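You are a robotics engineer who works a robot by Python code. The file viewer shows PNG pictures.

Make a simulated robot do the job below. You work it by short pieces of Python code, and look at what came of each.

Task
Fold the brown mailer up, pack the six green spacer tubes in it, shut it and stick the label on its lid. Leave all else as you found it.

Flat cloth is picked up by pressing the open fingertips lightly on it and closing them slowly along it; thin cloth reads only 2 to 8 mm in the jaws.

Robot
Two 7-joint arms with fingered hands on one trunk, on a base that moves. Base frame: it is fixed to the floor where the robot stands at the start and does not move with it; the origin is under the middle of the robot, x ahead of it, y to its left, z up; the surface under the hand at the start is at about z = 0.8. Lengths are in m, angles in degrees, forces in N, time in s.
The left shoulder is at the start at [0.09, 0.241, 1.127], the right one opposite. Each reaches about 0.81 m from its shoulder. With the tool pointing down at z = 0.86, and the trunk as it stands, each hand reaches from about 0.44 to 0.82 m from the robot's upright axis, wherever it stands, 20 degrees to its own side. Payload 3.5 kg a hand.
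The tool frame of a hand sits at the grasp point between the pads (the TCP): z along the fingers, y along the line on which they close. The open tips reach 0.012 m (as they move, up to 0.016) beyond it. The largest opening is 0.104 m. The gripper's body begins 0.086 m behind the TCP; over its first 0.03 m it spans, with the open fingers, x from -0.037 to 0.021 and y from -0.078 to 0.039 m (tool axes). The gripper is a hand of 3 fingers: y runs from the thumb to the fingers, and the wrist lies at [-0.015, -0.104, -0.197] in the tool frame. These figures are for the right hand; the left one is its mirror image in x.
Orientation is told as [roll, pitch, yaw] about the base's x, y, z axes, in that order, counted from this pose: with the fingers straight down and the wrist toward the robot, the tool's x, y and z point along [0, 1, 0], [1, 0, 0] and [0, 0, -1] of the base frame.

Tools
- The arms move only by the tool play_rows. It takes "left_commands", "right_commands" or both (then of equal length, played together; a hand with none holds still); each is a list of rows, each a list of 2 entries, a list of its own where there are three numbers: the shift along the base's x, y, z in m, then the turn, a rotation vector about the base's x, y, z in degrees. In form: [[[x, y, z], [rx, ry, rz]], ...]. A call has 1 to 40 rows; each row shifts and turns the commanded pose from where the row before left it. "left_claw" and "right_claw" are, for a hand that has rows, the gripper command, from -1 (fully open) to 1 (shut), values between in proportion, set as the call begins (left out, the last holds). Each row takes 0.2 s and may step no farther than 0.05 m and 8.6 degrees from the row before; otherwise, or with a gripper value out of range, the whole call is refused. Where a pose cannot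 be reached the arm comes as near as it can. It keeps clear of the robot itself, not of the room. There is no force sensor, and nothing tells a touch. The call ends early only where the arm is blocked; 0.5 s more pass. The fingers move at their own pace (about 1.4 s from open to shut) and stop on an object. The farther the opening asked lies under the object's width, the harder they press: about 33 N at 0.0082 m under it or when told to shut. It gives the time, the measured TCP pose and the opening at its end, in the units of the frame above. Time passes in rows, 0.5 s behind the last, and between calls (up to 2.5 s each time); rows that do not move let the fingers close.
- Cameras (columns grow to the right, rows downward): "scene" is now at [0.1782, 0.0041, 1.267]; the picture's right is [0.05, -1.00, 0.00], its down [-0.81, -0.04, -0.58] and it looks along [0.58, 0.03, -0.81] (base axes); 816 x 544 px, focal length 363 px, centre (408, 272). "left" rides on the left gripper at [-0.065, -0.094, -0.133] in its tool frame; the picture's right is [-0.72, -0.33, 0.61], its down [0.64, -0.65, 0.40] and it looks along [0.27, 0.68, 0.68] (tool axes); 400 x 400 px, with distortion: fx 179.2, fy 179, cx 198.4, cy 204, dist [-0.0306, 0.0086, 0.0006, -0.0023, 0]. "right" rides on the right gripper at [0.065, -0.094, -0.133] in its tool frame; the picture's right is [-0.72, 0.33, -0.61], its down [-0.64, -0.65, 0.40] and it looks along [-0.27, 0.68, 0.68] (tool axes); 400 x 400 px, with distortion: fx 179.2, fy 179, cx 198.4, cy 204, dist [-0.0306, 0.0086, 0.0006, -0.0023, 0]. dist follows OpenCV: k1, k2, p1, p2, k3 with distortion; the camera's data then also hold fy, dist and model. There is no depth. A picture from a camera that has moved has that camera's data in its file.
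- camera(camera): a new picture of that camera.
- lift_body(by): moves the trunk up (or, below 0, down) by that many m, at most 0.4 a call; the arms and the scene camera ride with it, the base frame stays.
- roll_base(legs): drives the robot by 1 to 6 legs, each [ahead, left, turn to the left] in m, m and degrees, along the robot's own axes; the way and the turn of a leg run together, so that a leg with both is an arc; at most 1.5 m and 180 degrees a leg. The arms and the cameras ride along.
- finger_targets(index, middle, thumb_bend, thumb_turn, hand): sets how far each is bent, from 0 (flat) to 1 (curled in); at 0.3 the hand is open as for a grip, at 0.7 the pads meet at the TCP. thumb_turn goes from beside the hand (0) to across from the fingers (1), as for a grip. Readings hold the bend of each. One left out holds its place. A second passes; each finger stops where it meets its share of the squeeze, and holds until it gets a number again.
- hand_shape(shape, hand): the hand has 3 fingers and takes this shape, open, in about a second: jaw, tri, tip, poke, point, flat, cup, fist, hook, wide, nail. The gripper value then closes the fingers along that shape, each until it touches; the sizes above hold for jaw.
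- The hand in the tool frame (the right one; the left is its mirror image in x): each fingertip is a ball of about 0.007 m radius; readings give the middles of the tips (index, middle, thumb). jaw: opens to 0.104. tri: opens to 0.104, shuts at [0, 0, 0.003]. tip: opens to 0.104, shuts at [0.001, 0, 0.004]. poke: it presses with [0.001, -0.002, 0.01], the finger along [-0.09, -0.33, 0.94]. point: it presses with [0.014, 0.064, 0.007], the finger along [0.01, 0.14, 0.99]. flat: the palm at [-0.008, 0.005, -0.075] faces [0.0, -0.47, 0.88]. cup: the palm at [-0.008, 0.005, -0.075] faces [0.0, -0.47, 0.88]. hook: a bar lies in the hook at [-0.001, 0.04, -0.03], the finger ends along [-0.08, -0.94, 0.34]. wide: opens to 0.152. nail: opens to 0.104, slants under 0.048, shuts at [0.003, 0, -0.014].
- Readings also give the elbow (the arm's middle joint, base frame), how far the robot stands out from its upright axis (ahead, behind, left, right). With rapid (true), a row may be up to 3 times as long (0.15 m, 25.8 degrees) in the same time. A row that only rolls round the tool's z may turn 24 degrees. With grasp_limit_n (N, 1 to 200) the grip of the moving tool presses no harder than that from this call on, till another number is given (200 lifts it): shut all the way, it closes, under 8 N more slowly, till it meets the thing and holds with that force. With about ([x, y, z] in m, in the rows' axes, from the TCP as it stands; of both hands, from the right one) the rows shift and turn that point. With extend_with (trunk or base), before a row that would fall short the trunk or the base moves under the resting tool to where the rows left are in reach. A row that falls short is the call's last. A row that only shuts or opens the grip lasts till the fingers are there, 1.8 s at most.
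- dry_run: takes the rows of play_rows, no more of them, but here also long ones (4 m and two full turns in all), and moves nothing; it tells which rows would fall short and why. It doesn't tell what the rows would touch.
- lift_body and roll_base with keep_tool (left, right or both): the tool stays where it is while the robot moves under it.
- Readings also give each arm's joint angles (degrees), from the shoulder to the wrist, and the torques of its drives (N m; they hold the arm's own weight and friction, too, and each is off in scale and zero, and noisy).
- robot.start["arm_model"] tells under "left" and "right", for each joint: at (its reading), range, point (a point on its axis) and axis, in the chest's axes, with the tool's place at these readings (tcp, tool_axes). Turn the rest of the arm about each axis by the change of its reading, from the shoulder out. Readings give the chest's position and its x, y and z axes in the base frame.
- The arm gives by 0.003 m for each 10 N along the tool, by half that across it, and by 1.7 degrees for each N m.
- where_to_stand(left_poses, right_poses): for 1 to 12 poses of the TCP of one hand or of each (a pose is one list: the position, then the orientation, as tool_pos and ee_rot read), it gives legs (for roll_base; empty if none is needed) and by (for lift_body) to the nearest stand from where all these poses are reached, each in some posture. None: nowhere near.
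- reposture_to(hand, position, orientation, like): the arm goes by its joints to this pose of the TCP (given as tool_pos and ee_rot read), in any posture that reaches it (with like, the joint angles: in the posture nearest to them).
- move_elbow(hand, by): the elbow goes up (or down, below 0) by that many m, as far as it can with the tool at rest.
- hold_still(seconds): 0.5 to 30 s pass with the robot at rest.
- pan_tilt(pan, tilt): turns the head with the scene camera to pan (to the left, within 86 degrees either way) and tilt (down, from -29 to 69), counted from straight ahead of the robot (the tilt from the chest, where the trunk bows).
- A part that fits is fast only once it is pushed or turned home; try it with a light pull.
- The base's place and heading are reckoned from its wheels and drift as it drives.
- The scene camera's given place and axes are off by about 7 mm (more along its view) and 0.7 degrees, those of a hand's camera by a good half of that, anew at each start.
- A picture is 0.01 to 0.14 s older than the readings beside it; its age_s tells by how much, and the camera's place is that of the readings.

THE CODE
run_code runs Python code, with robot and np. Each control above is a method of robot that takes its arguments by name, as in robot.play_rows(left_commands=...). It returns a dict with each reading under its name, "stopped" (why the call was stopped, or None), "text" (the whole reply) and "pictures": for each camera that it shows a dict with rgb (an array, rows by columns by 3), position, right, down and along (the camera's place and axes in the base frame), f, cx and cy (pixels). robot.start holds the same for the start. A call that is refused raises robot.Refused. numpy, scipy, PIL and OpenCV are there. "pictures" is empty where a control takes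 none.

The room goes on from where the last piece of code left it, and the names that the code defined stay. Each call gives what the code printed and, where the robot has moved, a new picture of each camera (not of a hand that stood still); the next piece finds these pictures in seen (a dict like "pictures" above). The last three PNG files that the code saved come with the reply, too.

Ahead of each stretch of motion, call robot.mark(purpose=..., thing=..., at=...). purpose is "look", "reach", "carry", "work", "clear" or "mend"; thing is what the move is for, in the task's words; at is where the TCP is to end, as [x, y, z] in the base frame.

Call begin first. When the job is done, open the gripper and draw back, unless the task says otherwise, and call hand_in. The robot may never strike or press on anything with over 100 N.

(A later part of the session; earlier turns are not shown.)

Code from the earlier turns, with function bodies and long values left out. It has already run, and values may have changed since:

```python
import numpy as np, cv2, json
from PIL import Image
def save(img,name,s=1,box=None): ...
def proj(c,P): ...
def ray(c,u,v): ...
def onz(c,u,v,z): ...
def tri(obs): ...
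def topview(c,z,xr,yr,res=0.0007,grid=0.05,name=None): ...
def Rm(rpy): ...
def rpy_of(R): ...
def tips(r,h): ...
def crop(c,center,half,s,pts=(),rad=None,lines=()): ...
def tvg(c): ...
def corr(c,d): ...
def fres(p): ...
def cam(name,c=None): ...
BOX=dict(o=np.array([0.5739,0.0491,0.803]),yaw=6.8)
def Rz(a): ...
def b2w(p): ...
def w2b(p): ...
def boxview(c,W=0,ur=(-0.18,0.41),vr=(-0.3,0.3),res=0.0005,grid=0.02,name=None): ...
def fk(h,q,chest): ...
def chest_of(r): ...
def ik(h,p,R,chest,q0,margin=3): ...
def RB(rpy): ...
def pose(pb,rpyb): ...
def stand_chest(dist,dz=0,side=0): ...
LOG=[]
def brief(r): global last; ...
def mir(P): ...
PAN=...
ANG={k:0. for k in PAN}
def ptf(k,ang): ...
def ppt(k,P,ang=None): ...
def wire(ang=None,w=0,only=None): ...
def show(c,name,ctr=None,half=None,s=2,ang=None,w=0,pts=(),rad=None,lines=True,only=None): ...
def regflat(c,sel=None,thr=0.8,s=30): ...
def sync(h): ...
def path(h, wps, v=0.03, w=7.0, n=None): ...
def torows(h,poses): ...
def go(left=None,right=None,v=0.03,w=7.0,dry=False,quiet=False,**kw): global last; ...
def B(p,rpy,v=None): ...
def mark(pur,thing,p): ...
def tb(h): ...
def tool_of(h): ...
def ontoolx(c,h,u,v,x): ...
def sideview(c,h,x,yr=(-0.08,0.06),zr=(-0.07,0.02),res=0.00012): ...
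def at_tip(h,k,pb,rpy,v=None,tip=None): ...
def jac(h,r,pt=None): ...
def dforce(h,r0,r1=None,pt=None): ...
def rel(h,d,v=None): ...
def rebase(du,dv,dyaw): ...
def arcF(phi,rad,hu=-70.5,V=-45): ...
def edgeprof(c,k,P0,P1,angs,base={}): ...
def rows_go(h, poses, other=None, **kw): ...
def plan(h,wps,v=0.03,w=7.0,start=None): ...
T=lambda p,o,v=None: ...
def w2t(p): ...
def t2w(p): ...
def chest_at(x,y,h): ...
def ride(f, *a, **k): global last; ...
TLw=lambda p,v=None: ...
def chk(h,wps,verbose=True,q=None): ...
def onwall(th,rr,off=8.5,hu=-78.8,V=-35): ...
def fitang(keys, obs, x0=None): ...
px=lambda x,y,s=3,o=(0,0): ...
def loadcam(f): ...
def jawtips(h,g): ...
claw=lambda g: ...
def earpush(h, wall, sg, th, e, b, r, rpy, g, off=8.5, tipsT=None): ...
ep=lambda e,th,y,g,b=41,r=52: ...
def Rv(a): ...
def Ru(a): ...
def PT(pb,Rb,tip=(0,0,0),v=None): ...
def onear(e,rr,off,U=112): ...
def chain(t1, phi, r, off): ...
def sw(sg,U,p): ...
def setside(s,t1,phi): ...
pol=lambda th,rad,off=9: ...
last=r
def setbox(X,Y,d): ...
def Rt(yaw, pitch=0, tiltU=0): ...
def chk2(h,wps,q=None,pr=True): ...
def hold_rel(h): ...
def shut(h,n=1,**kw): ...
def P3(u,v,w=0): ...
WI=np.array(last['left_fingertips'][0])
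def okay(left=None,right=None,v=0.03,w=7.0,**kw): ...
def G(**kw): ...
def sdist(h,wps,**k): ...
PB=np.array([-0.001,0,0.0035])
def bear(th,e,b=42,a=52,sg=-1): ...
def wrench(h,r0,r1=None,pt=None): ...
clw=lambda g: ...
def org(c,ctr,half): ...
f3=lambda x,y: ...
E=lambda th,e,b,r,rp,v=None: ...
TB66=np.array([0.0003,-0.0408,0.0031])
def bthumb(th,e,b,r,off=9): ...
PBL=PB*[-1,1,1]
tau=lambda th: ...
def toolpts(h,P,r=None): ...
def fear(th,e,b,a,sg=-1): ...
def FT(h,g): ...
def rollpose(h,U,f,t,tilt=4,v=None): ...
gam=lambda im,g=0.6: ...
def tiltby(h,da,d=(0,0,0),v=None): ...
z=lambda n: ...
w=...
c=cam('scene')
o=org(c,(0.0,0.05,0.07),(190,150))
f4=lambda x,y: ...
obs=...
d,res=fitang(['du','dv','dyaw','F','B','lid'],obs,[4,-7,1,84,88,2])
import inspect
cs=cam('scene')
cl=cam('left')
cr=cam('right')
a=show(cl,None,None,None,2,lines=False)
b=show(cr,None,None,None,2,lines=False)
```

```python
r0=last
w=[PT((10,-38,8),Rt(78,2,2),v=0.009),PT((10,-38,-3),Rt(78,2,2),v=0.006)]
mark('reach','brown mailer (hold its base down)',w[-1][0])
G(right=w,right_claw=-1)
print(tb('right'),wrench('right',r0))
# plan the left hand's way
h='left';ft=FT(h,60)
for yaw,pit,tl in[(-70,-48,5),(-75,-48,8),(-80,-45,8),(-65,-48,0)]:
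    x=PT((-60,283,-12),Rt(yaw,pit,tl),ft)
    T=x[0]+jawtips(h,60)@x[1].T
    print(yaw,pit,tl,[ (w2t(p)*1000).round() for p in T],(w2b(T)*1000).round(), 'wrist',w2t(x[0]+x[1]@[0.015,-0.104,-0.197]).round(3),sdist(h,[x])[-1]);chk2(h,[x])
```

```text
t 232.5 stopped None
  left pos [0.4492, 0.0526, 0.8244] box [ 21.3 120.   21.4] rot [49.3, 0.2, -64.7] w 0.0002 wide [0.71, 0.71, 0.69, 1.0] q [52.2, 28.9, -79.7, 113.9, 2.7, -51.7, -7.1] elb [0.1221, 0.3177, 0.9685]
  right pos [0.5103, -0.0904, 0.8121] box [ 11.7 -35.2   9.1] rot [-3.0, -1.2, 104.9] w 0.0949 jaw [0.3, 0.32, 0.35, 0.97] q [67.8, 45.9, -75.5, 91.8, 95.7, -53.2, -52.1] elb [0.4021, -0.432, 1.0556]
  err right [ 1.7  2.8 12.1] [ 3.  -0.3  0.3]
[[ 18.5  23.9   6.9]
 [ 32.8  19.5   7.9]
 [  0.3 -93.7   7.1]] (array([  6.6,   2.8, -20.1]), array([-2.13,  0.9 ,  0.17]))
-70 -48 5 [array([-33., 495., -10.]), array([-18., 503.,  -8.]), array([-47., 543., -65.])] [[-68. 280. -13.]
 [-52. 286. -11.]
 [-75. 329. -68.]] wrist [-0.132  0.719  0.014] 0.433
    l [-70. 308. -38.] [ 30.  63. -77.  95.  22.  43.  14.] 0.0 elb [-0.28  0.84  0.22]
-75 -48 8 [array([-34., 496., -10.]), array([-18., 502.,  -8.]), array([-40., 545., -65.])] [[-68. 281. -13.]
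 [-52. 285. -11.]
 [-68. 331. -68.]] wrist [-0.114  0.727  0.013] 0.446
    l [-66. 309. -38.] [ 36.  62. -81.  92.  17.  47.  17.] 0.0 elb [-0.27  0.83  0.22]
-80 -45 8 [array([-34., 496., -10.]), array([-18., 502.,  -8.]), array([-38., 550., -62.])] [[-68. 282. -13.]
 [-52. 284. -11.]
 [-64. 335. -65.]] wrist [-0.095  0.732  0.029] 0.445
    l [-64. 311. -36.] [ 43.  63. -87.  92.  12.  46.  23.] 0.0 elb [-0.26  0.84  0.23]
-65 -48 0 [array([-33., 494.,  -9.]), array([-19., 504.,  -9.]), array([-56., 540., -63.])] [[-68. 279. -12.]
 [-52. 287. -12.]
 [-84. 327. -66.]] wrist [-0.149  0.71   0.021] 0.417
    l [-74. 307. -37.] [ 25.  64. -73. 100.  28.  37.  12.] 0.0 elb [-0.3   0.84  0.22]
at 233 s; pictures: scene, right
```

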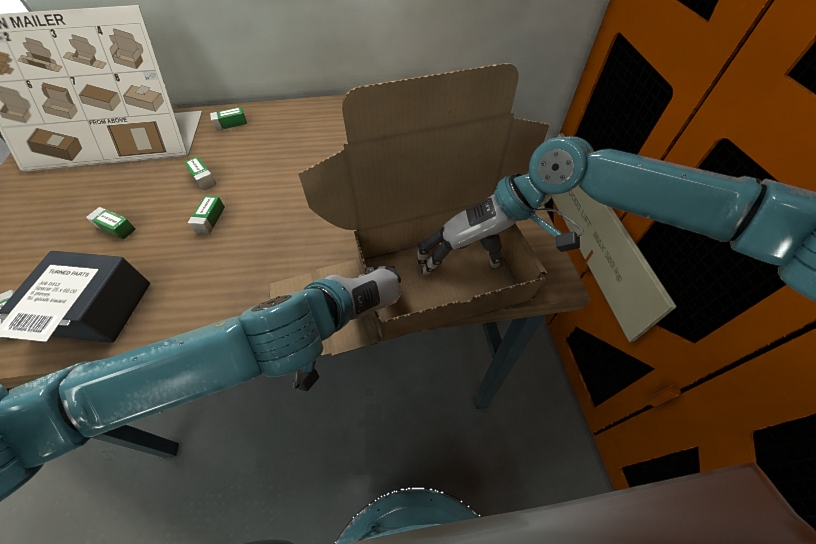

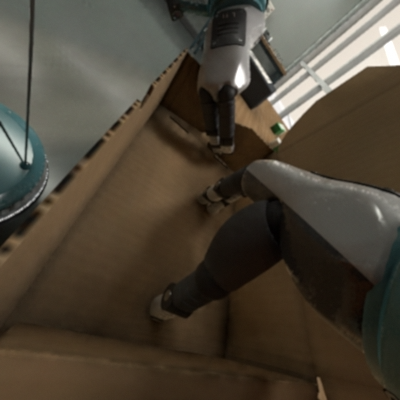

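```python
for r in LOG[-32:]:
    R=Rz(BOX['yaw']).T@Rm(r['right_ee_rot']);T=w2b(tips(r,'right'))*1000
    pitch=np.degrees(np.arcsin(-R[2,1]));yaw=np.degrees(np.arctan2(R[1,1],R[0,1]))
    print(r['t'],r['right_shape'],round(r['right_gripper_width']*1000),'yaw %.0f pitch %.0f'%(yaw,pitch),T.round().tolist())
print(PB,PBL,TB66,WI)
```

```text
169.8 jaw 92 yaw 72 pitch -1 [[24.0, 30.0, 7.0], [40.0, 25.0, 7.0], [-7.0, -80.0, 7.0]]
174.4 jaw 92 yaw 72 pitch -1 [[24.0, 29.0, 8.0], [40.0, 25.0, 8.0], [-6.0, -81.0, 7.0]]
177.0 jaw 92 yaw 72 pitch -1 [[24.0, 30.0, 8.0], [41.0, 25.0, 7.0], [-6.0, -79.0, 8.0]]
180.2 jaw 92 yaw 72 pitch -1 [[24.0, 30.0, 7.0], [41.0, 25.0, 7.0], [-6.0, -79.0, 7.0]]
183.3 jaw 92 yaw 72 pitch -1 [[24.0, 30.0, 7.0], [41.0, 26.0, 7.0], [-6.0, -81.0, 9.0]]
185.5 jaw 91 yaw 73 pitch -1 [[24.0, 30.0, 7.0], [40.0, 26.0, 8.0], [-6.0, -79.0, 8.0]]
189.5 jaw 92 yaw 73 pitch -1 [[24.0, 30.0, 8.0], [40.0, 25.0, 8.0], [-6.0, -79.0, 8.0]]
192.3 jaw 41 yaw 82 pitch -0 [[-52.0, -79.0, 52.0], [-36.0, -82.0, 55.0], [-53.0, -134.0, 54.0]]
195.0 jaw 0 yaw 83 pitch -1 [[-57.0, -104.0, 53.0], [-38.0, -105.0, 57.0], [-51.0, -117.0, 54.0]]
196.7 jaw 0 yaw 83 pitch 0 [[-35.0, -106.0, 38.0], [-19.0, -106.0, 34.0], [-31.0, -118.0, 37.0]]
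197.9 jaw 0 yaw 83 pitch 0 [[-35.0, -106.0, 38.0], [-17.0, -107.0, 34.0], [-31.0, -119.0, 37.0]]
200.7 jaw 59 yaw 49 pitch -27 [[-15.0, -251.0, 81.0], [-2.0, -262.0, 81.0], [-55.0, -305.0, 49.0]]
202.6 jaw 59 yaw 81 pitch -26 [[-4.0, -132.0, 129.0], [13.0, -137.0, 130.0], [-8.0, -201.0, 99.0]]
204.2 jaw 60 yaw 84 pitch -25 [[-0.0, -84.0, 120.0], [17.0, -89.0, 123.0], [-2.0, -155.0, 90.0]]
205.5 jaw 61 yaw 85 pitch -25 [[2.0, -65.0, 84.0], [18.0, -69.0, 86.0], [1.0, -136.0, 53.0]]
206.7 jaw 49 yaw 84 pitch -8 [[4.0, -69.0, 57.0], [20.0, -72.0, 60.0], [2.0, -132.0, 50.0]]
207.6 jaw 43 yaw 84 pitch -0 [[-1.0, -78.0, 40.0], [17.0, -78.0, 41.0], [-0.0, -130.0, 42.0]]
208.8 jaw 30 yaw 84 pitch 0 [[-1.0, -92.0, 33.0], [15.0, -92.0, 34.0], [-1.0, -131.0, 35.0]]
210.8 jaw 14 yaw 83 pitch 0 [[-4.0, -107.0, 33.0], [13.0, -106.0, 34.0], [-1.0, -126.0, 35.0]]
211.8 jaw 11 yaw 83 pitch 0 [[-7.0, -108.0, 32.0], [13.0, -106.0, 33.0], [-0.0, -124.0, 34.0]]
213.2 jaw 11 yaw 87 pitch -0 [[-2.0, -105.0, 32.0], [13.0, -104.0, 35.0], [0.0, -122.0, 35.0]]
214.9 jaw 55 yaw 87 pitch -0 [[-4.0, -83.0, 29.0], [14.0, -79.0, 32.0], [-1.0, -148.0, 30.0]]
217.9 jaw 51 yaw 87 pitch -1 [[28.0, -83.0, 21.0], [40.0, -83.0, 34.0], [29.0, -148.0, 26.0]]
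220.8 jaw 27 yaw 87 pitch -0 [[28.0, -94.0, 21.0], [39.0, -95.0, 35.0], [28.0, -127.0, 27.0]]
221.6 jaw 15 yaw 87 pitch 0 [[26.0, -106.0, 23.0], [38.0, -106.0, 36.0], [28.0, -125.0, 27.0]]
222.2 jaw 18 yaw 87 pitch -0 [[28.0, -101.0, 22.0], [39.0, -102.0, 34.0], [30.0, -128.0, 26.0]]
223.6 jaw 17 yaw 87 pitch -1 [[28.0, -95.0, 19.0], [39.0, -99.0, 32.0], [30.0, -127.0, 24.0]]
224.7 jaw 13 yaw 86 pitch -0 [[29.0, -106.0, 19.0], [40.0, -107.0, 32.0], [31.0, -125.0, 24.0]]
226.1 jaw 12 yaw 87 pitch 3 [[33.0, -116.0, 21.0], [44.0, -115.0, 33.0], [34.0, -134.0, 26.0]]
227.8 jaw 30 yaw 88 pitch 3 [[33.0, -101.0, 18.0], [43.0, -101.0, 31.0], [34.0, -147.0, 25.0]]
230.4 jaw 31 yaw 77 pitch 2 [[5.0, -15.0, 48.0], [21.0, -19.0, 50.0], [0.0, -61.0, 51.0]]
232.5 jaw 95 yaw 78 pitch -1 [[19.0, 24.0, 7.0], [33.0, 19.0, 8.0], [0.0, -94.0, 7.0]]
[-0.001   0.      0.0035] [0.001  0.     0.0035] [ 0.0003 -0.0408  0.0031] [-0.0058  0.0822 -0.0149]
at 233 s; pictures: none, as the robot has not moved
```

```python
h='left';ft=FT(h,60)
w=[rel(h,(0,0,2),0.001),PT((12,122,70),Rt(-90,0,47),v=0.02),PT((-5,140,112),Rt(-88,-8,40),v=0.03),
   PT((-45,250,85),Rt(-76,-35,18),ft,v=0.04),PT((-60,292,15),Rt(-70,-51,5),ft,v=0.03)]
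print(sdist(h,w));chk2(h,w)
mark('reach','left side wall of the mailer',w[-1][0])
G(left=w,left_claw=clw(60),w=8)
print(tb('left'),tb('right'))
cs=cam('scene');cl=cam('left');cr=cam('right')
show(cs,'s2.png',[0,0.12,0.03],(200,130),4,lines=True)
a=show(cl,None,None,None,2,lines=True);b=show(cr,None,None,None,2,lines=True)
Image.fromarray(np.hstack([a,b])).save('h.png')
```

```text
[0.365 0.364 0.364 0.351 0.339 0.321 0.303 0.293 0.292 0.298 0.313 0.333
 0.361 0.392 0.425]
    l [ 21. 120.  23.] [ 53.  29. -80. 114.   3. -52.  -7.] 0.0 elb [-0.15  0.71  0.17]
    l [ 12. 122.  70.] [ 57.  29. -77. 122.  11. -61.  -7.] 0.0 elb [-0.13  0.71  0.19]
    l [ -5. 140. 112.] [ 61.  38. -73. 129.  26. -54.  -7.] 0.0 elb [-0.14  0.75  0.22]
    l [-49. 281.  65.] [ 56.  75. -89. 121.  22.  17.  13.] 0.0 elb [-0.27  0.86  0.29]
    l [-69. 316. -12.] [ 41.  67. -90.  98.  31.  48.   9.] 0.0 elb [-0.27  0.85  0.24]
t 237.5 stopped None
  left pos [0.279, 0.1878, 0.7891] box [-70.1 317.2 -13.9] rot [8.0, -52.6, -49.6] w 0.0592 wide [0.47, 0.47, 0.47, 1.0] q [52.3, 65.7, -105.4, 97.2, 38.4, 51.6, 2.8] elb [-0.0166, 0.4178, 1.0539]
  right pos [0.5099, -0.0892, 0.8121] box [ 11.8 -33.9   9.1] rot [-3.2, -1.2, 104.7] w 0.0946 jaw [0.3, 0.3, 0.38, 0.97] q [67.9, 46.1, -75.4, 92.2, 95.5, -53.0, -51.7] elb [0.4053, -0.4321, 1.0546]
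  err left [-1.1  1.3 -1.8] [ 0.  -0.2  0. ]
[[-69.2 290.6  13.1]
 [-53.  296.8  14. ]
 [-74.9 337.6 -46. ]] [[ 18.9  25.1   6.8]
 [ 35.5  22.3   7.4]
 [ -0.5 -89.    7.5]]
at 238 s; pictures: scene, left, s2.png, h.png
```

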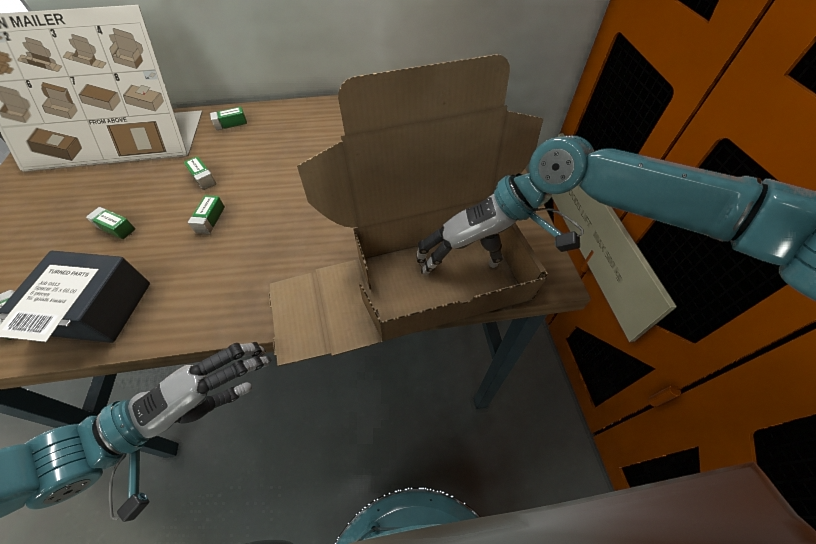

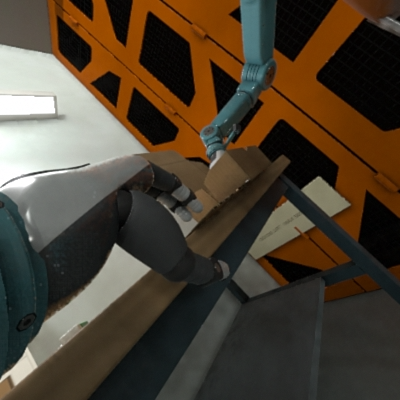

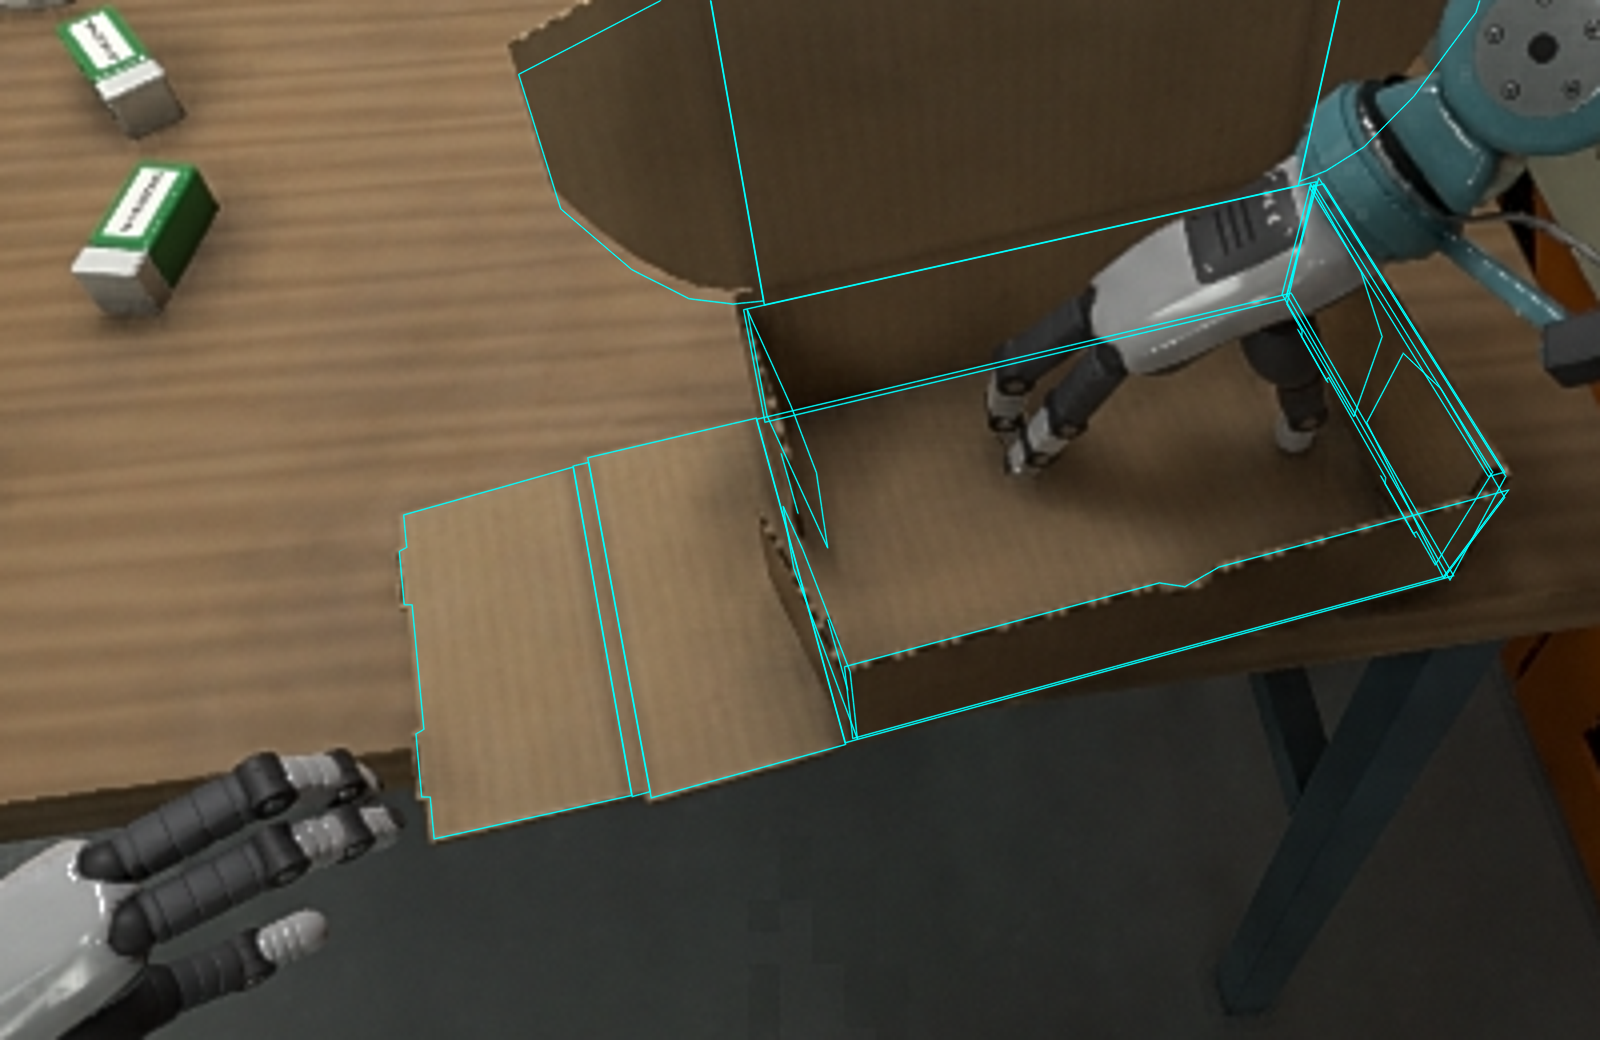

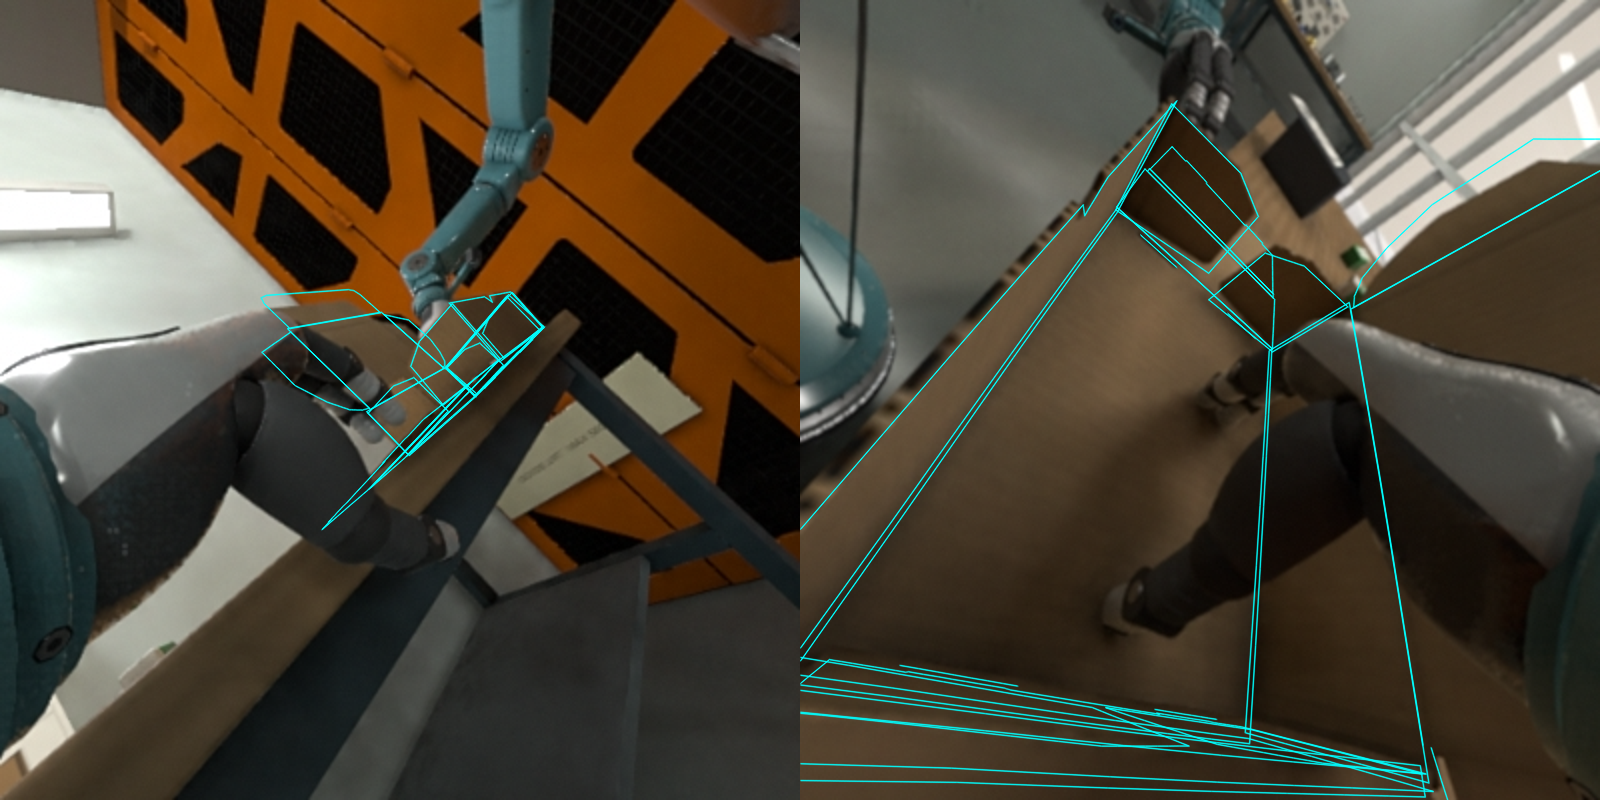

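```python
o=org(cs,[0,0.12,0.03],(200,130))
for x,y in[(400,748),(200,778),(10,803)]:
    print(w2t(onz(cs,*px(x,y,4,o),0.8)).round(4))
h='left';ft=FT(h,60)
w=[PT((-60,289,-17),Rt(-70,-51,5),ft,v=0.016),PT((-60,270,-18),Rt(-70,-51,5),ft,v=0.01),
   PT(sw(1,-60,pol(6,143,13)),Rt(-70,-50,5),ft,v=0.012),PT(sw(1,-58,pol(18,141,11)),Rt(-72,-44,5),ft,v=0.018),
   PT(sw(1,-52,pol(32,139,10)),Rt(-76,-35,5),ft,v=0.022),PT(sw(1,-30,pol(46,137,9)),Rt(-82,-28,4),ft,v=0.025)]
for x in w:
    T=x[0]+jawtips(h,60)@x[1].T;print([(w2t(p)*1000).round().tolist() for p in T])
print(sdist(h,w));chk2(h,w)
mark('work','fold the left side wall of the mailer up',w[-1][0])
r0=last
G(left=w)
print(tb('left'),tb('right'),wrench('left',r0))
setside('L',46,0);ANG.update(B=84.5,eBL=88,eFL=80)
cs=cam('scene');cl=cam('left');cr=cam('right')
show(cs,'s2.png',[0,0.12,0.03],(200,130),4,lines=True)
a=show(cl,None,None,None,2,lines=False);b=show(cr,None,None,None,2,lines=False)
Image.fromarray(np.hstack([a,b])).save('h.png')
```

```text
[0.0017 0.5058 0.    ]
[5.000e-04 5.785e-01 0.000e+00]
[0.0007 0.6463 0.    ]
[[-34.0, 501.0, -15.0], [-19.0, 509.0, -13.0], [-46.0, 546.0, -72.0]]
[[-32.0, 482.0, -16.0], [-17.0, 490.0, -14.0], [-44.0, 527.0, -73.0]]
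[[-31.0, 481.0, 3.0], [-16.0, 489.0, 4.0], [-44.0, 527.0, -54.0]]
[[-29.0, 476.0, 34.0], [-14.0, 483.0, 35.0], [-43.0, 527.0, -18.0]]
[[-21.0, 463.0, 66.0], [-5.0, 469.0, 67.0], [-35.0, 522.0, 24.0]]
[[4.0, 446.0, 93.0], [20.0, 450.0, 94.0], [-7.0, 511.0, 59.0]]
[0.424 0.437 0.449 0.447 0.445 0.433 0.416 0.394 0.371 0.35  0.344 0.347]
    l [-69. 313. -44.] [  50.   61. -105.   90.   39.   54.    2.] 0.0 elb [-0.24  0.83  0.23]
    l [-69. 294. -45.] [  49.   59. -105.   92.   40.   52.    0.] 0.0 elb [-0.24  0.83  0.23]
    l [-69. 293. -26.] [  51.   62. -104.   97.   41.   48.    0.] 0.0 elb [-0.24  0.84  0.24]
    l [-67. 290.   8.] [  59.   69. -105.  109.   38.   35.    5.] 0.0 elb [-0.25  0.85  0.27]
    l [-61. 280.  45.] [  78.   71. -114.  119.   29.   19.   20.] 0.0 elb [-0.24  0.86  0.31]
    l [-36. 261.  76.] [ 105.   62. -132.  118.   17.   15.   45.] 0.0 elb [-0.19  0.84  0.36]
t 240.9 stopped None
  left pos [0.3359, 0.154, 0.8757] box [-34.4 261.5  72.7] rot [4.8, -28.3, -57.3] w 0.0608 wide [0.47, 0.46, 0.46, 1.0] q [102.4, 63.1, -129.9, 117.8, 13.8, 14.7, 47.2] elb [0.0412, 0.4331, 1.1585]
  right pos [0.5144, -0.0893, 0.8135] box [ 15.8 -36.1  10.5] rot [-3.4, -1.0, 104.5] w 0.094 jaw [0.3, 0.31, 0.38, 0.97] q [68.0, 46.1, -75.4, 92.1, 95.1, -52.9, -51.5] elb [0.4009, -0.4307, 1.0573]
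  err left [ 1.9  0.5 -3.8] [ 0.3 -0.1  0.3]
[[-36.4 226.4  86.9]
 [-19.1 227.6  88.3]
 [-37.9 293.6  52. ]] [[ 23.1  23.    8. ]
 [ 39.   18.5   8.3]
 [  3.4 -89.4   7.1]] (array([ 18.3, -20.3,  -5.6]), array([ 2.18,  2.52, -3.32]))
at 241 s; pictures: scene, left, s2.png, h.png
```

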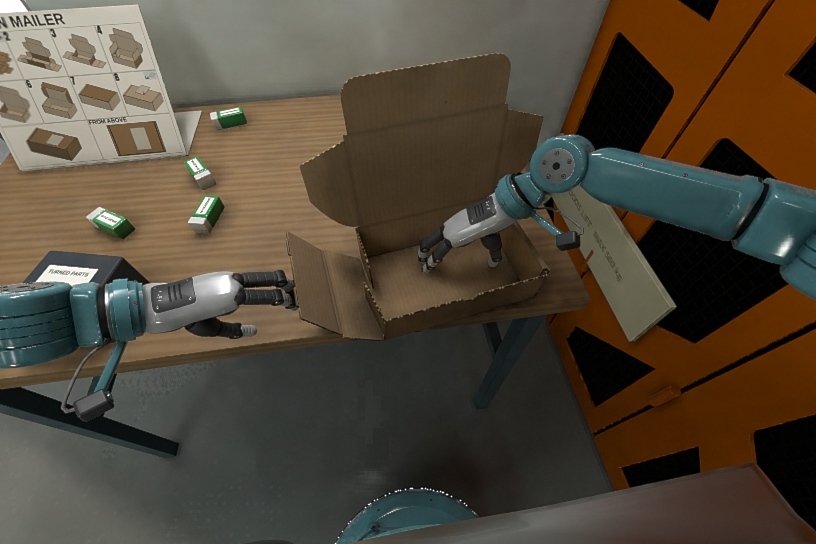

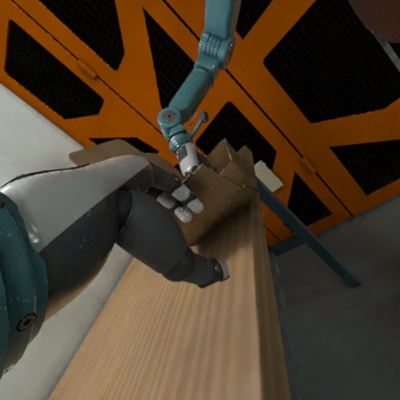

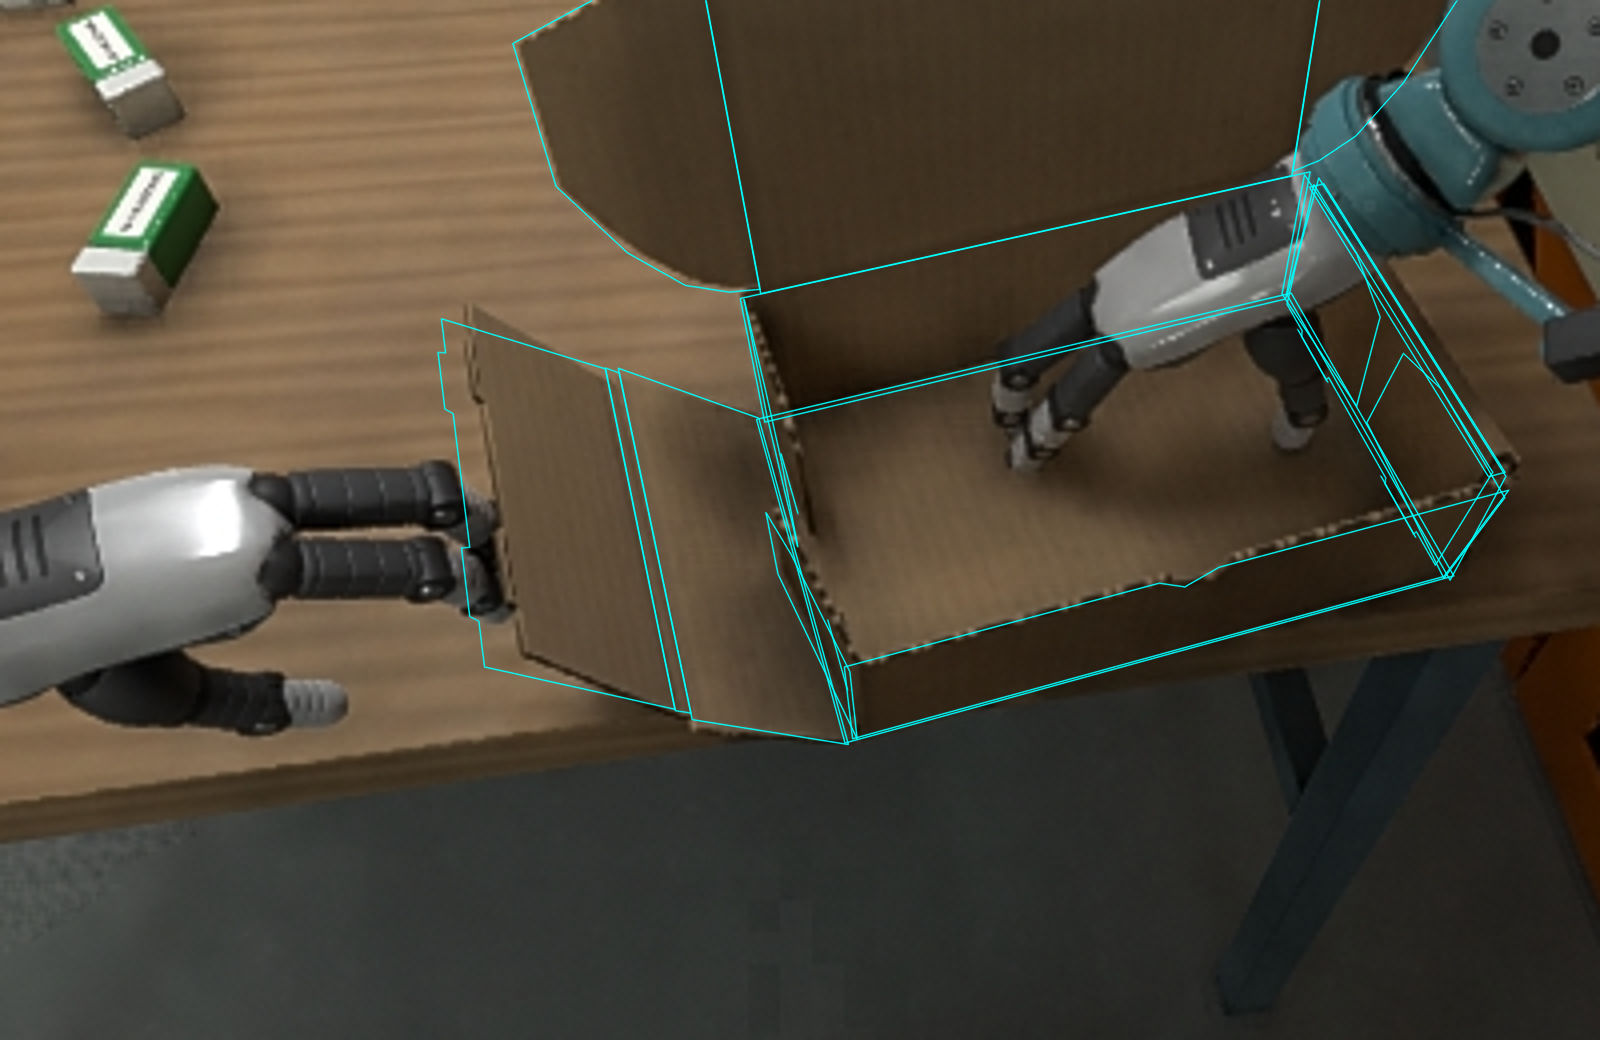

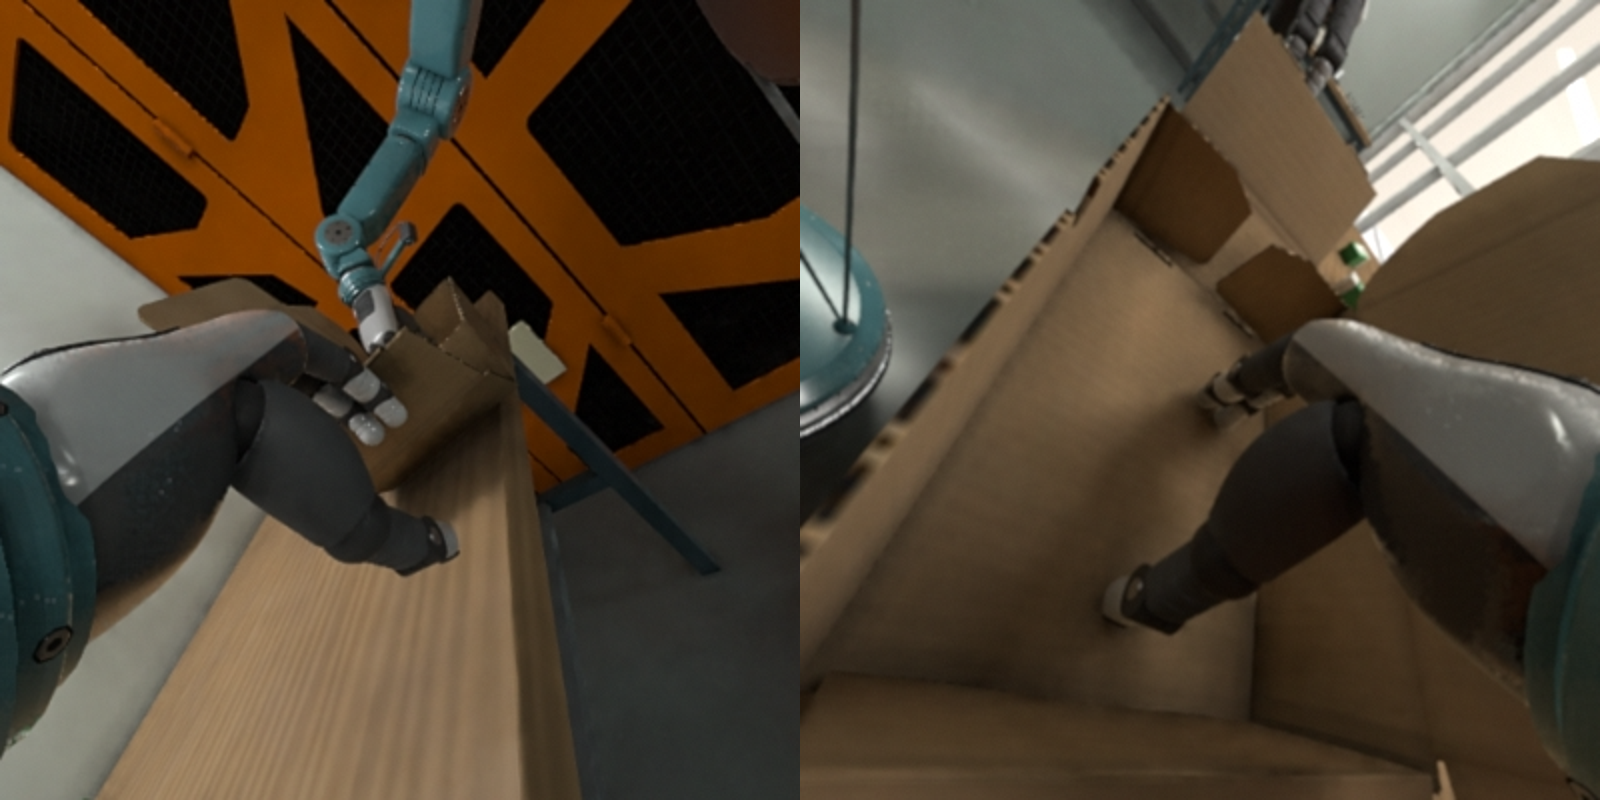

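```python
im=show(cs,None,(420,285),(140,70),6,lines=False);Image.fromarray(gam(im)).save('s2.png')
im=show(cr,None,(200,110),(110,110),5,lines=True,only=['base','F','B','eBL','eFL','oL','iL']);Image.fromarray(gam(im)).save('h.png')
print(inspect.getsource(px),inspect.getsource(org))
```

```text
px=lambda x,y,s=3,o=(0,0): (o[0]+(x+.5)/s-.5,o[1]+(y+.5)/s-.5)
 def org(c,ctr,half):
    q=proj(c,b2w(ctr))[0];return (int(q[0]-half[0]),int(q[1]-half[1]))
at 241 s; pictures: s2.png, h.png
```

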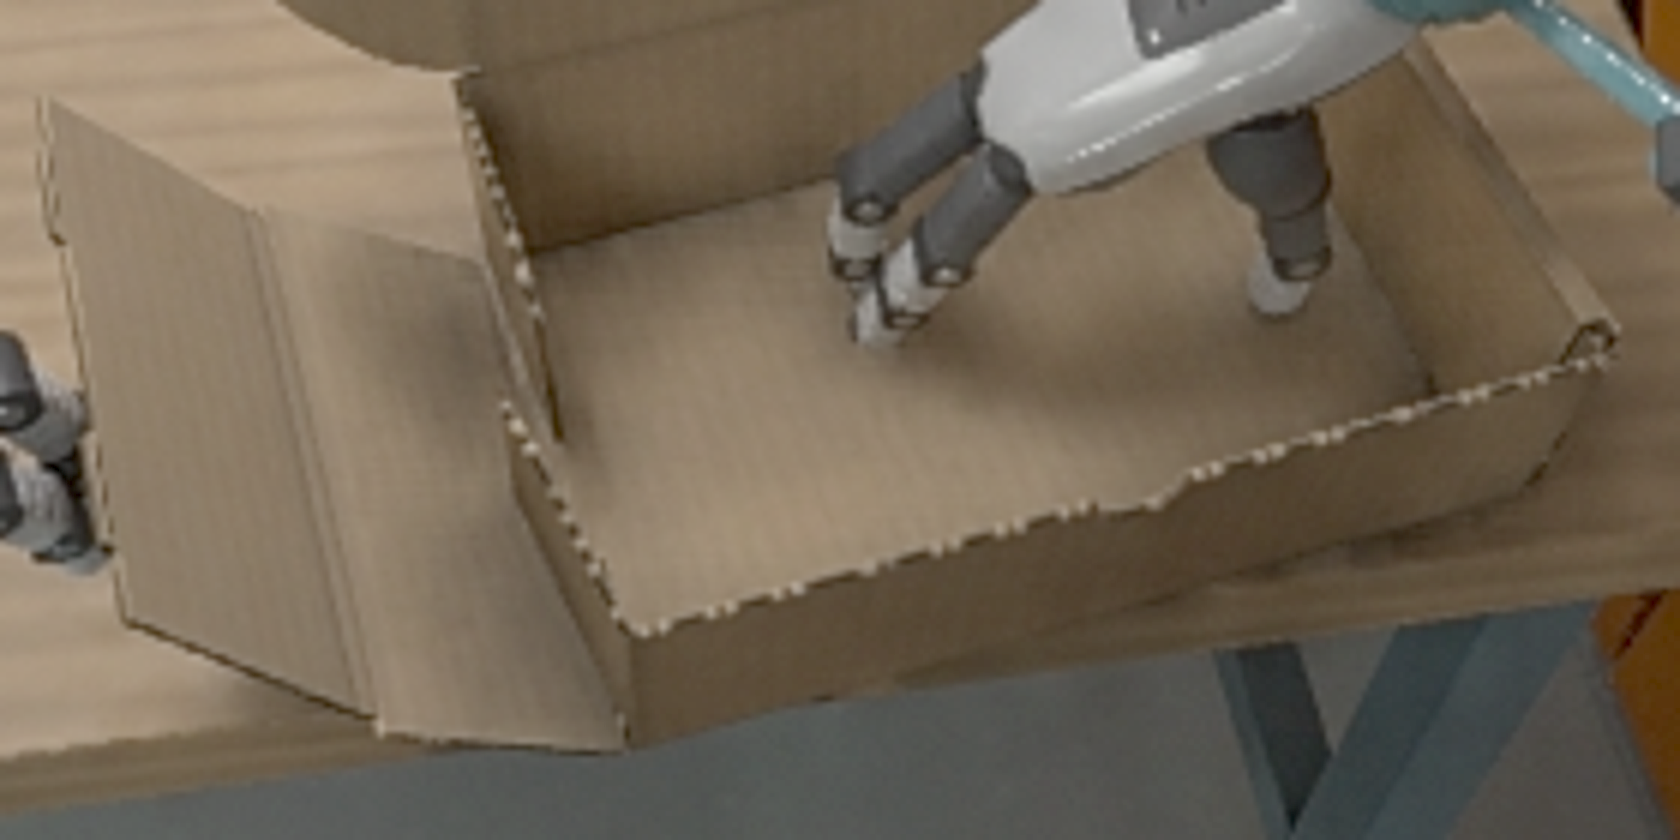

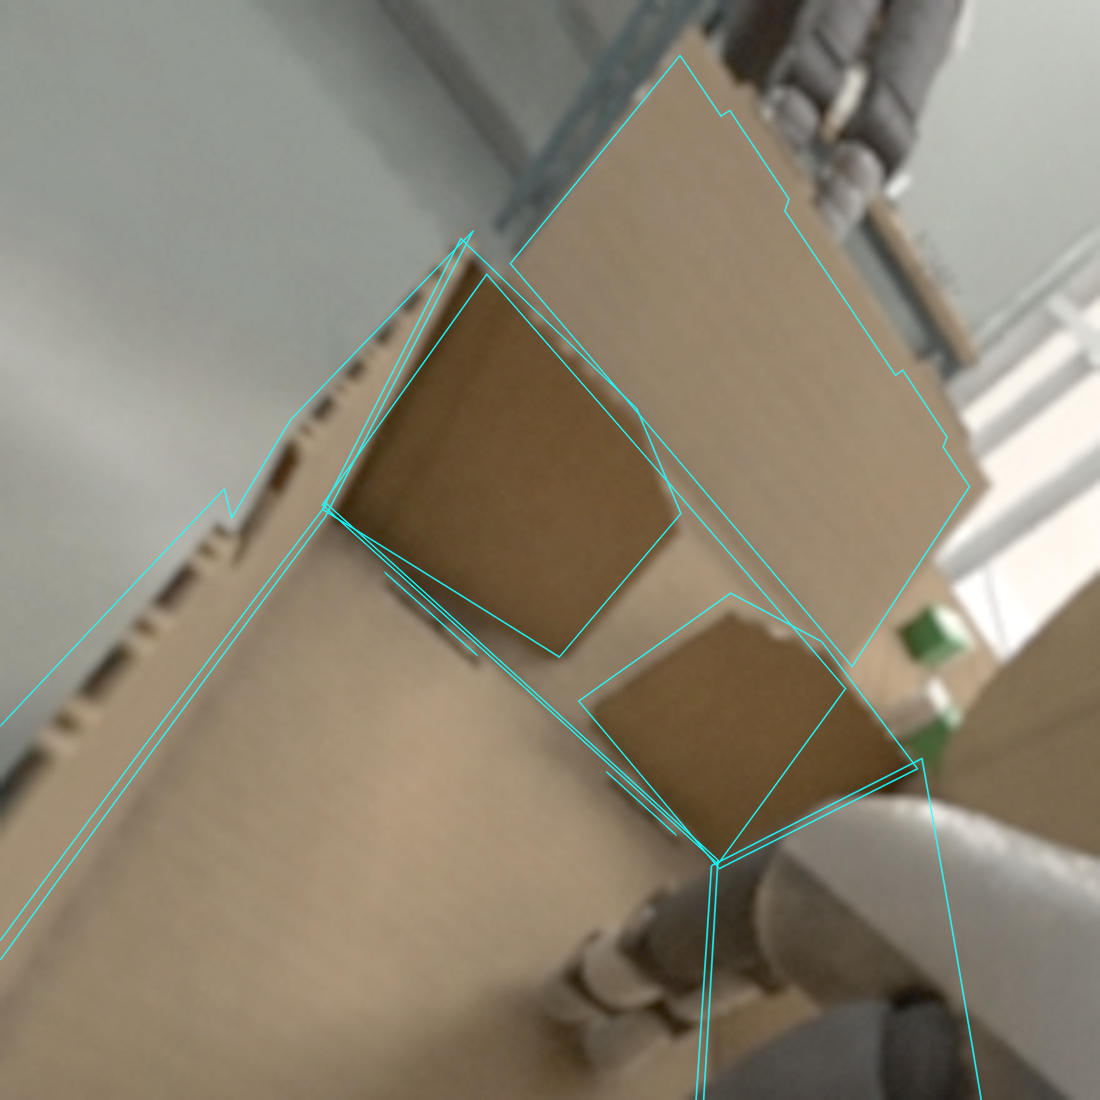

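```python
o=(280,215);P=lambda x,y:px(x,y,6,o)
obs=[(cs,'F',(-151.7,122.3,-1.5),P(632,628)),(cs,'F',(-151.7,-122.3,-1.5),P(1612,357)),(cs,'F',(-78.8,122.3,-3),P(632,745)),(cs,'F',(-78.8,-122.3,-3),P(1530,490)),
(cs,'oL',(-79.5,198.6,-1.5),P(380,727)),(cs,'oL',(79.5,198.6,0),P(272,210)),(cs,'iL',(-72.5,276,-1.5),P(124,618)),(cs,'iL',(72.5,276,-1.5),P(44,97)),(cs,'B',(151.7,122.3,-1.5),P(458,80)),(cs,'oR',(-79.5,-198.6,-3),P(1618,325))]
print(fitang(['du','dv','dyaw','F','B','oL','iL'],obs,[0,0,0,84,84,45,8]))
```

```text
({'du': np.float64(3.4), 'dv': np.float64(-4.6), 'dyaw': np.float64(0.8), 'F': np.float64(84.7), 'B': np.float64(85.4), 'oL': np.float64(40.3), 'iL': np.float64(19.4)}, array([-0.2,  0.2,  0.5, -0.5,  1.7,  0.3, -1.6,  0.5,  0. ,  0.2, -1.3,
       -1.1,  0.1, -0.4, -0.3,  0.2,  0.5, -0.2,  0.4,  0.6]))
at 241 s; pictures: none, as the robot has not moved
```

```python
rebase(3.2,-3.5,0.8);ANG.update(F=84.7,B=85.4)
h='left';ft=FT(h,60)
w=[PT(sw(1,-12,pol(60,135)),Rt(-86,-26,4),ft,v=0.025),PT(sw(1,2,pol(74,133)),Rt(-89,-25,4),ft,v=0.025),PT(sw(1,10,pol(88,132)),Rt(-89,-25,4),ft,v=0.025),
   PT(sw(1,14,chain(90,25,53,9)),Rt(-89,-25,4),ft,v=0.02),PT(sw(1,15,chain(90,50,50,9)),Rt(-89,-25,4),ft,v=0.02),PT(sw(1,15,chain(90,72,48,9)),Rt(-89,-25,4),ft,v=0.02),PT(sw(1,15,chain(90,92,46,9)),Rt(-89,-25,4),ft,v=0.018)]
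for x in w: print((w2b(x[0]+jawtips(h,60)@x[1].T)*1000).round().tolist())
print(sdist(h,w));chk2(h,w)
mark('work','roll the left side wall over the ears',w[-1][0])
G(left=w)
print(tb('left'),tb('right'))
setside('L',90,92);ANG.update(eBL=90,eFL=90)
cs=cam('scene');cl=cam('left');cr=cam('right')
show(cs,'s2.png',[0,0.05,0.03],(170,110),4,lines=True)
a=show(cl,None,None,None,2,lines=False);b=show(cr,None,None,None,2,lines=True,only=['base','oL','iL'])
Image.fromarray(gam(np.hstack([a,b]))).save('h.png')
```

```text
[[-20.0, 200.0, 110.0], [-4.0, 201.0, 112.0], [-17.0, 267.0, 79.0]]
[[-6.0, 171.0, 123.0], [10.0, 171.0, 124.0], [0.0, 238.0, 93.0]]
[[2.0, 139.0, 130.0], [18.0, 139.0, 131.0], [8.0, 207.0, 100.0]]
[[6.0, 110.0, 129.0], [22.0, 110.0, 130.0], [12.0, 177.0, 99.0]]
[[7.0, 90.0, 116.0], [23.0, 90.0, 117.0], [13.0, 158.0, 86.0]]
[[7.0, 79.0, 100.0], [23.0, 79.0, 101.0], [13.0, 146.0, 70.0]]
[[7.0, 74.0, 83.0], [23.0, 75.0, 84.0], [13.0, 142.0, 53.0]]
[0.347 0.353 0.362 0.374 0.383 0.389 0.395 0.402 0.409 0.417 0.424]
    l [-16. 236.  98.] [ 112.   54. -134.  115.   15.   15.   55.] 0.0 elb [-0.15  0.81  0.39]
    l [ -0. 206. 112.] [ 114.   46. -134.  110.   16.   17.   59.] 0.0 elb [-0.12  0.79  0.41]
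    l [  8. 174. 118.] [ 113.   41. -131.  108.   18.   15.   60.] 0.0 elb [-0.1   0.76  0.41]
    l [ 12. 145. 118.] [ 111.   36. -129.  105.   19.   13.   61.] 0.0 elb [-0.09  0.74  0.4 ]
    l [ 13. 125. 104.] [ 108.   33. -126.  103.   20.   12.   60.] 0.0 elb [-0.08  0.73  0.39]
    l [ 13. 114.  88.] [ 104.   31. -124.  100.   19.   11.   59.] 0.0 elb [-0.07  0.72  0.37]
    l [ 13. 110.  71.] [ 101.   30. -123.   98.   19.   10.   58.] 0.0 elb [-0.07  0.72  0.36]
t 244.1 stopped None
  left pos [0.4482, 0.0384, 0.8721] box [ 12.4 111.1  69.1] rot [4.9, -25.3, -63.7] w 0.0622 wide [0.45, 0.47, 0.46, 1.0] q [99.7, 30.5, -122.6, 98.1, 18.2, 10.3, 57.2] elb [0.1934, 0.3595, 1.1519]
  right pos [0.5144, -0.0918, 0.8131] box [ 11.  -34.9  10.1] rot [-3.6, -0.7, 104.4] w 0.0931 jaw [0.3, 0.3, 0.38, 0.97] q [68.2, 46.1, -75.6, 92.3, 94.7, -53.0, -50.9] elb [0.4009, -0.4307, 1.0573]
  err left [-0.4  1.5 -2.3] [-0.1 -0.5 -0.1]
[[  6.6  73.9  81.3]
 [ 22.6  76.   83.3]
 [ 13.  144.4  50.1]] [[ 19.3  24.    7.3]
 [ 35.7  20.    7.1]
 [ -2.1 -87.3   7.8]]
at 244 s; pictures: scene, left, s2.png, h.png
```

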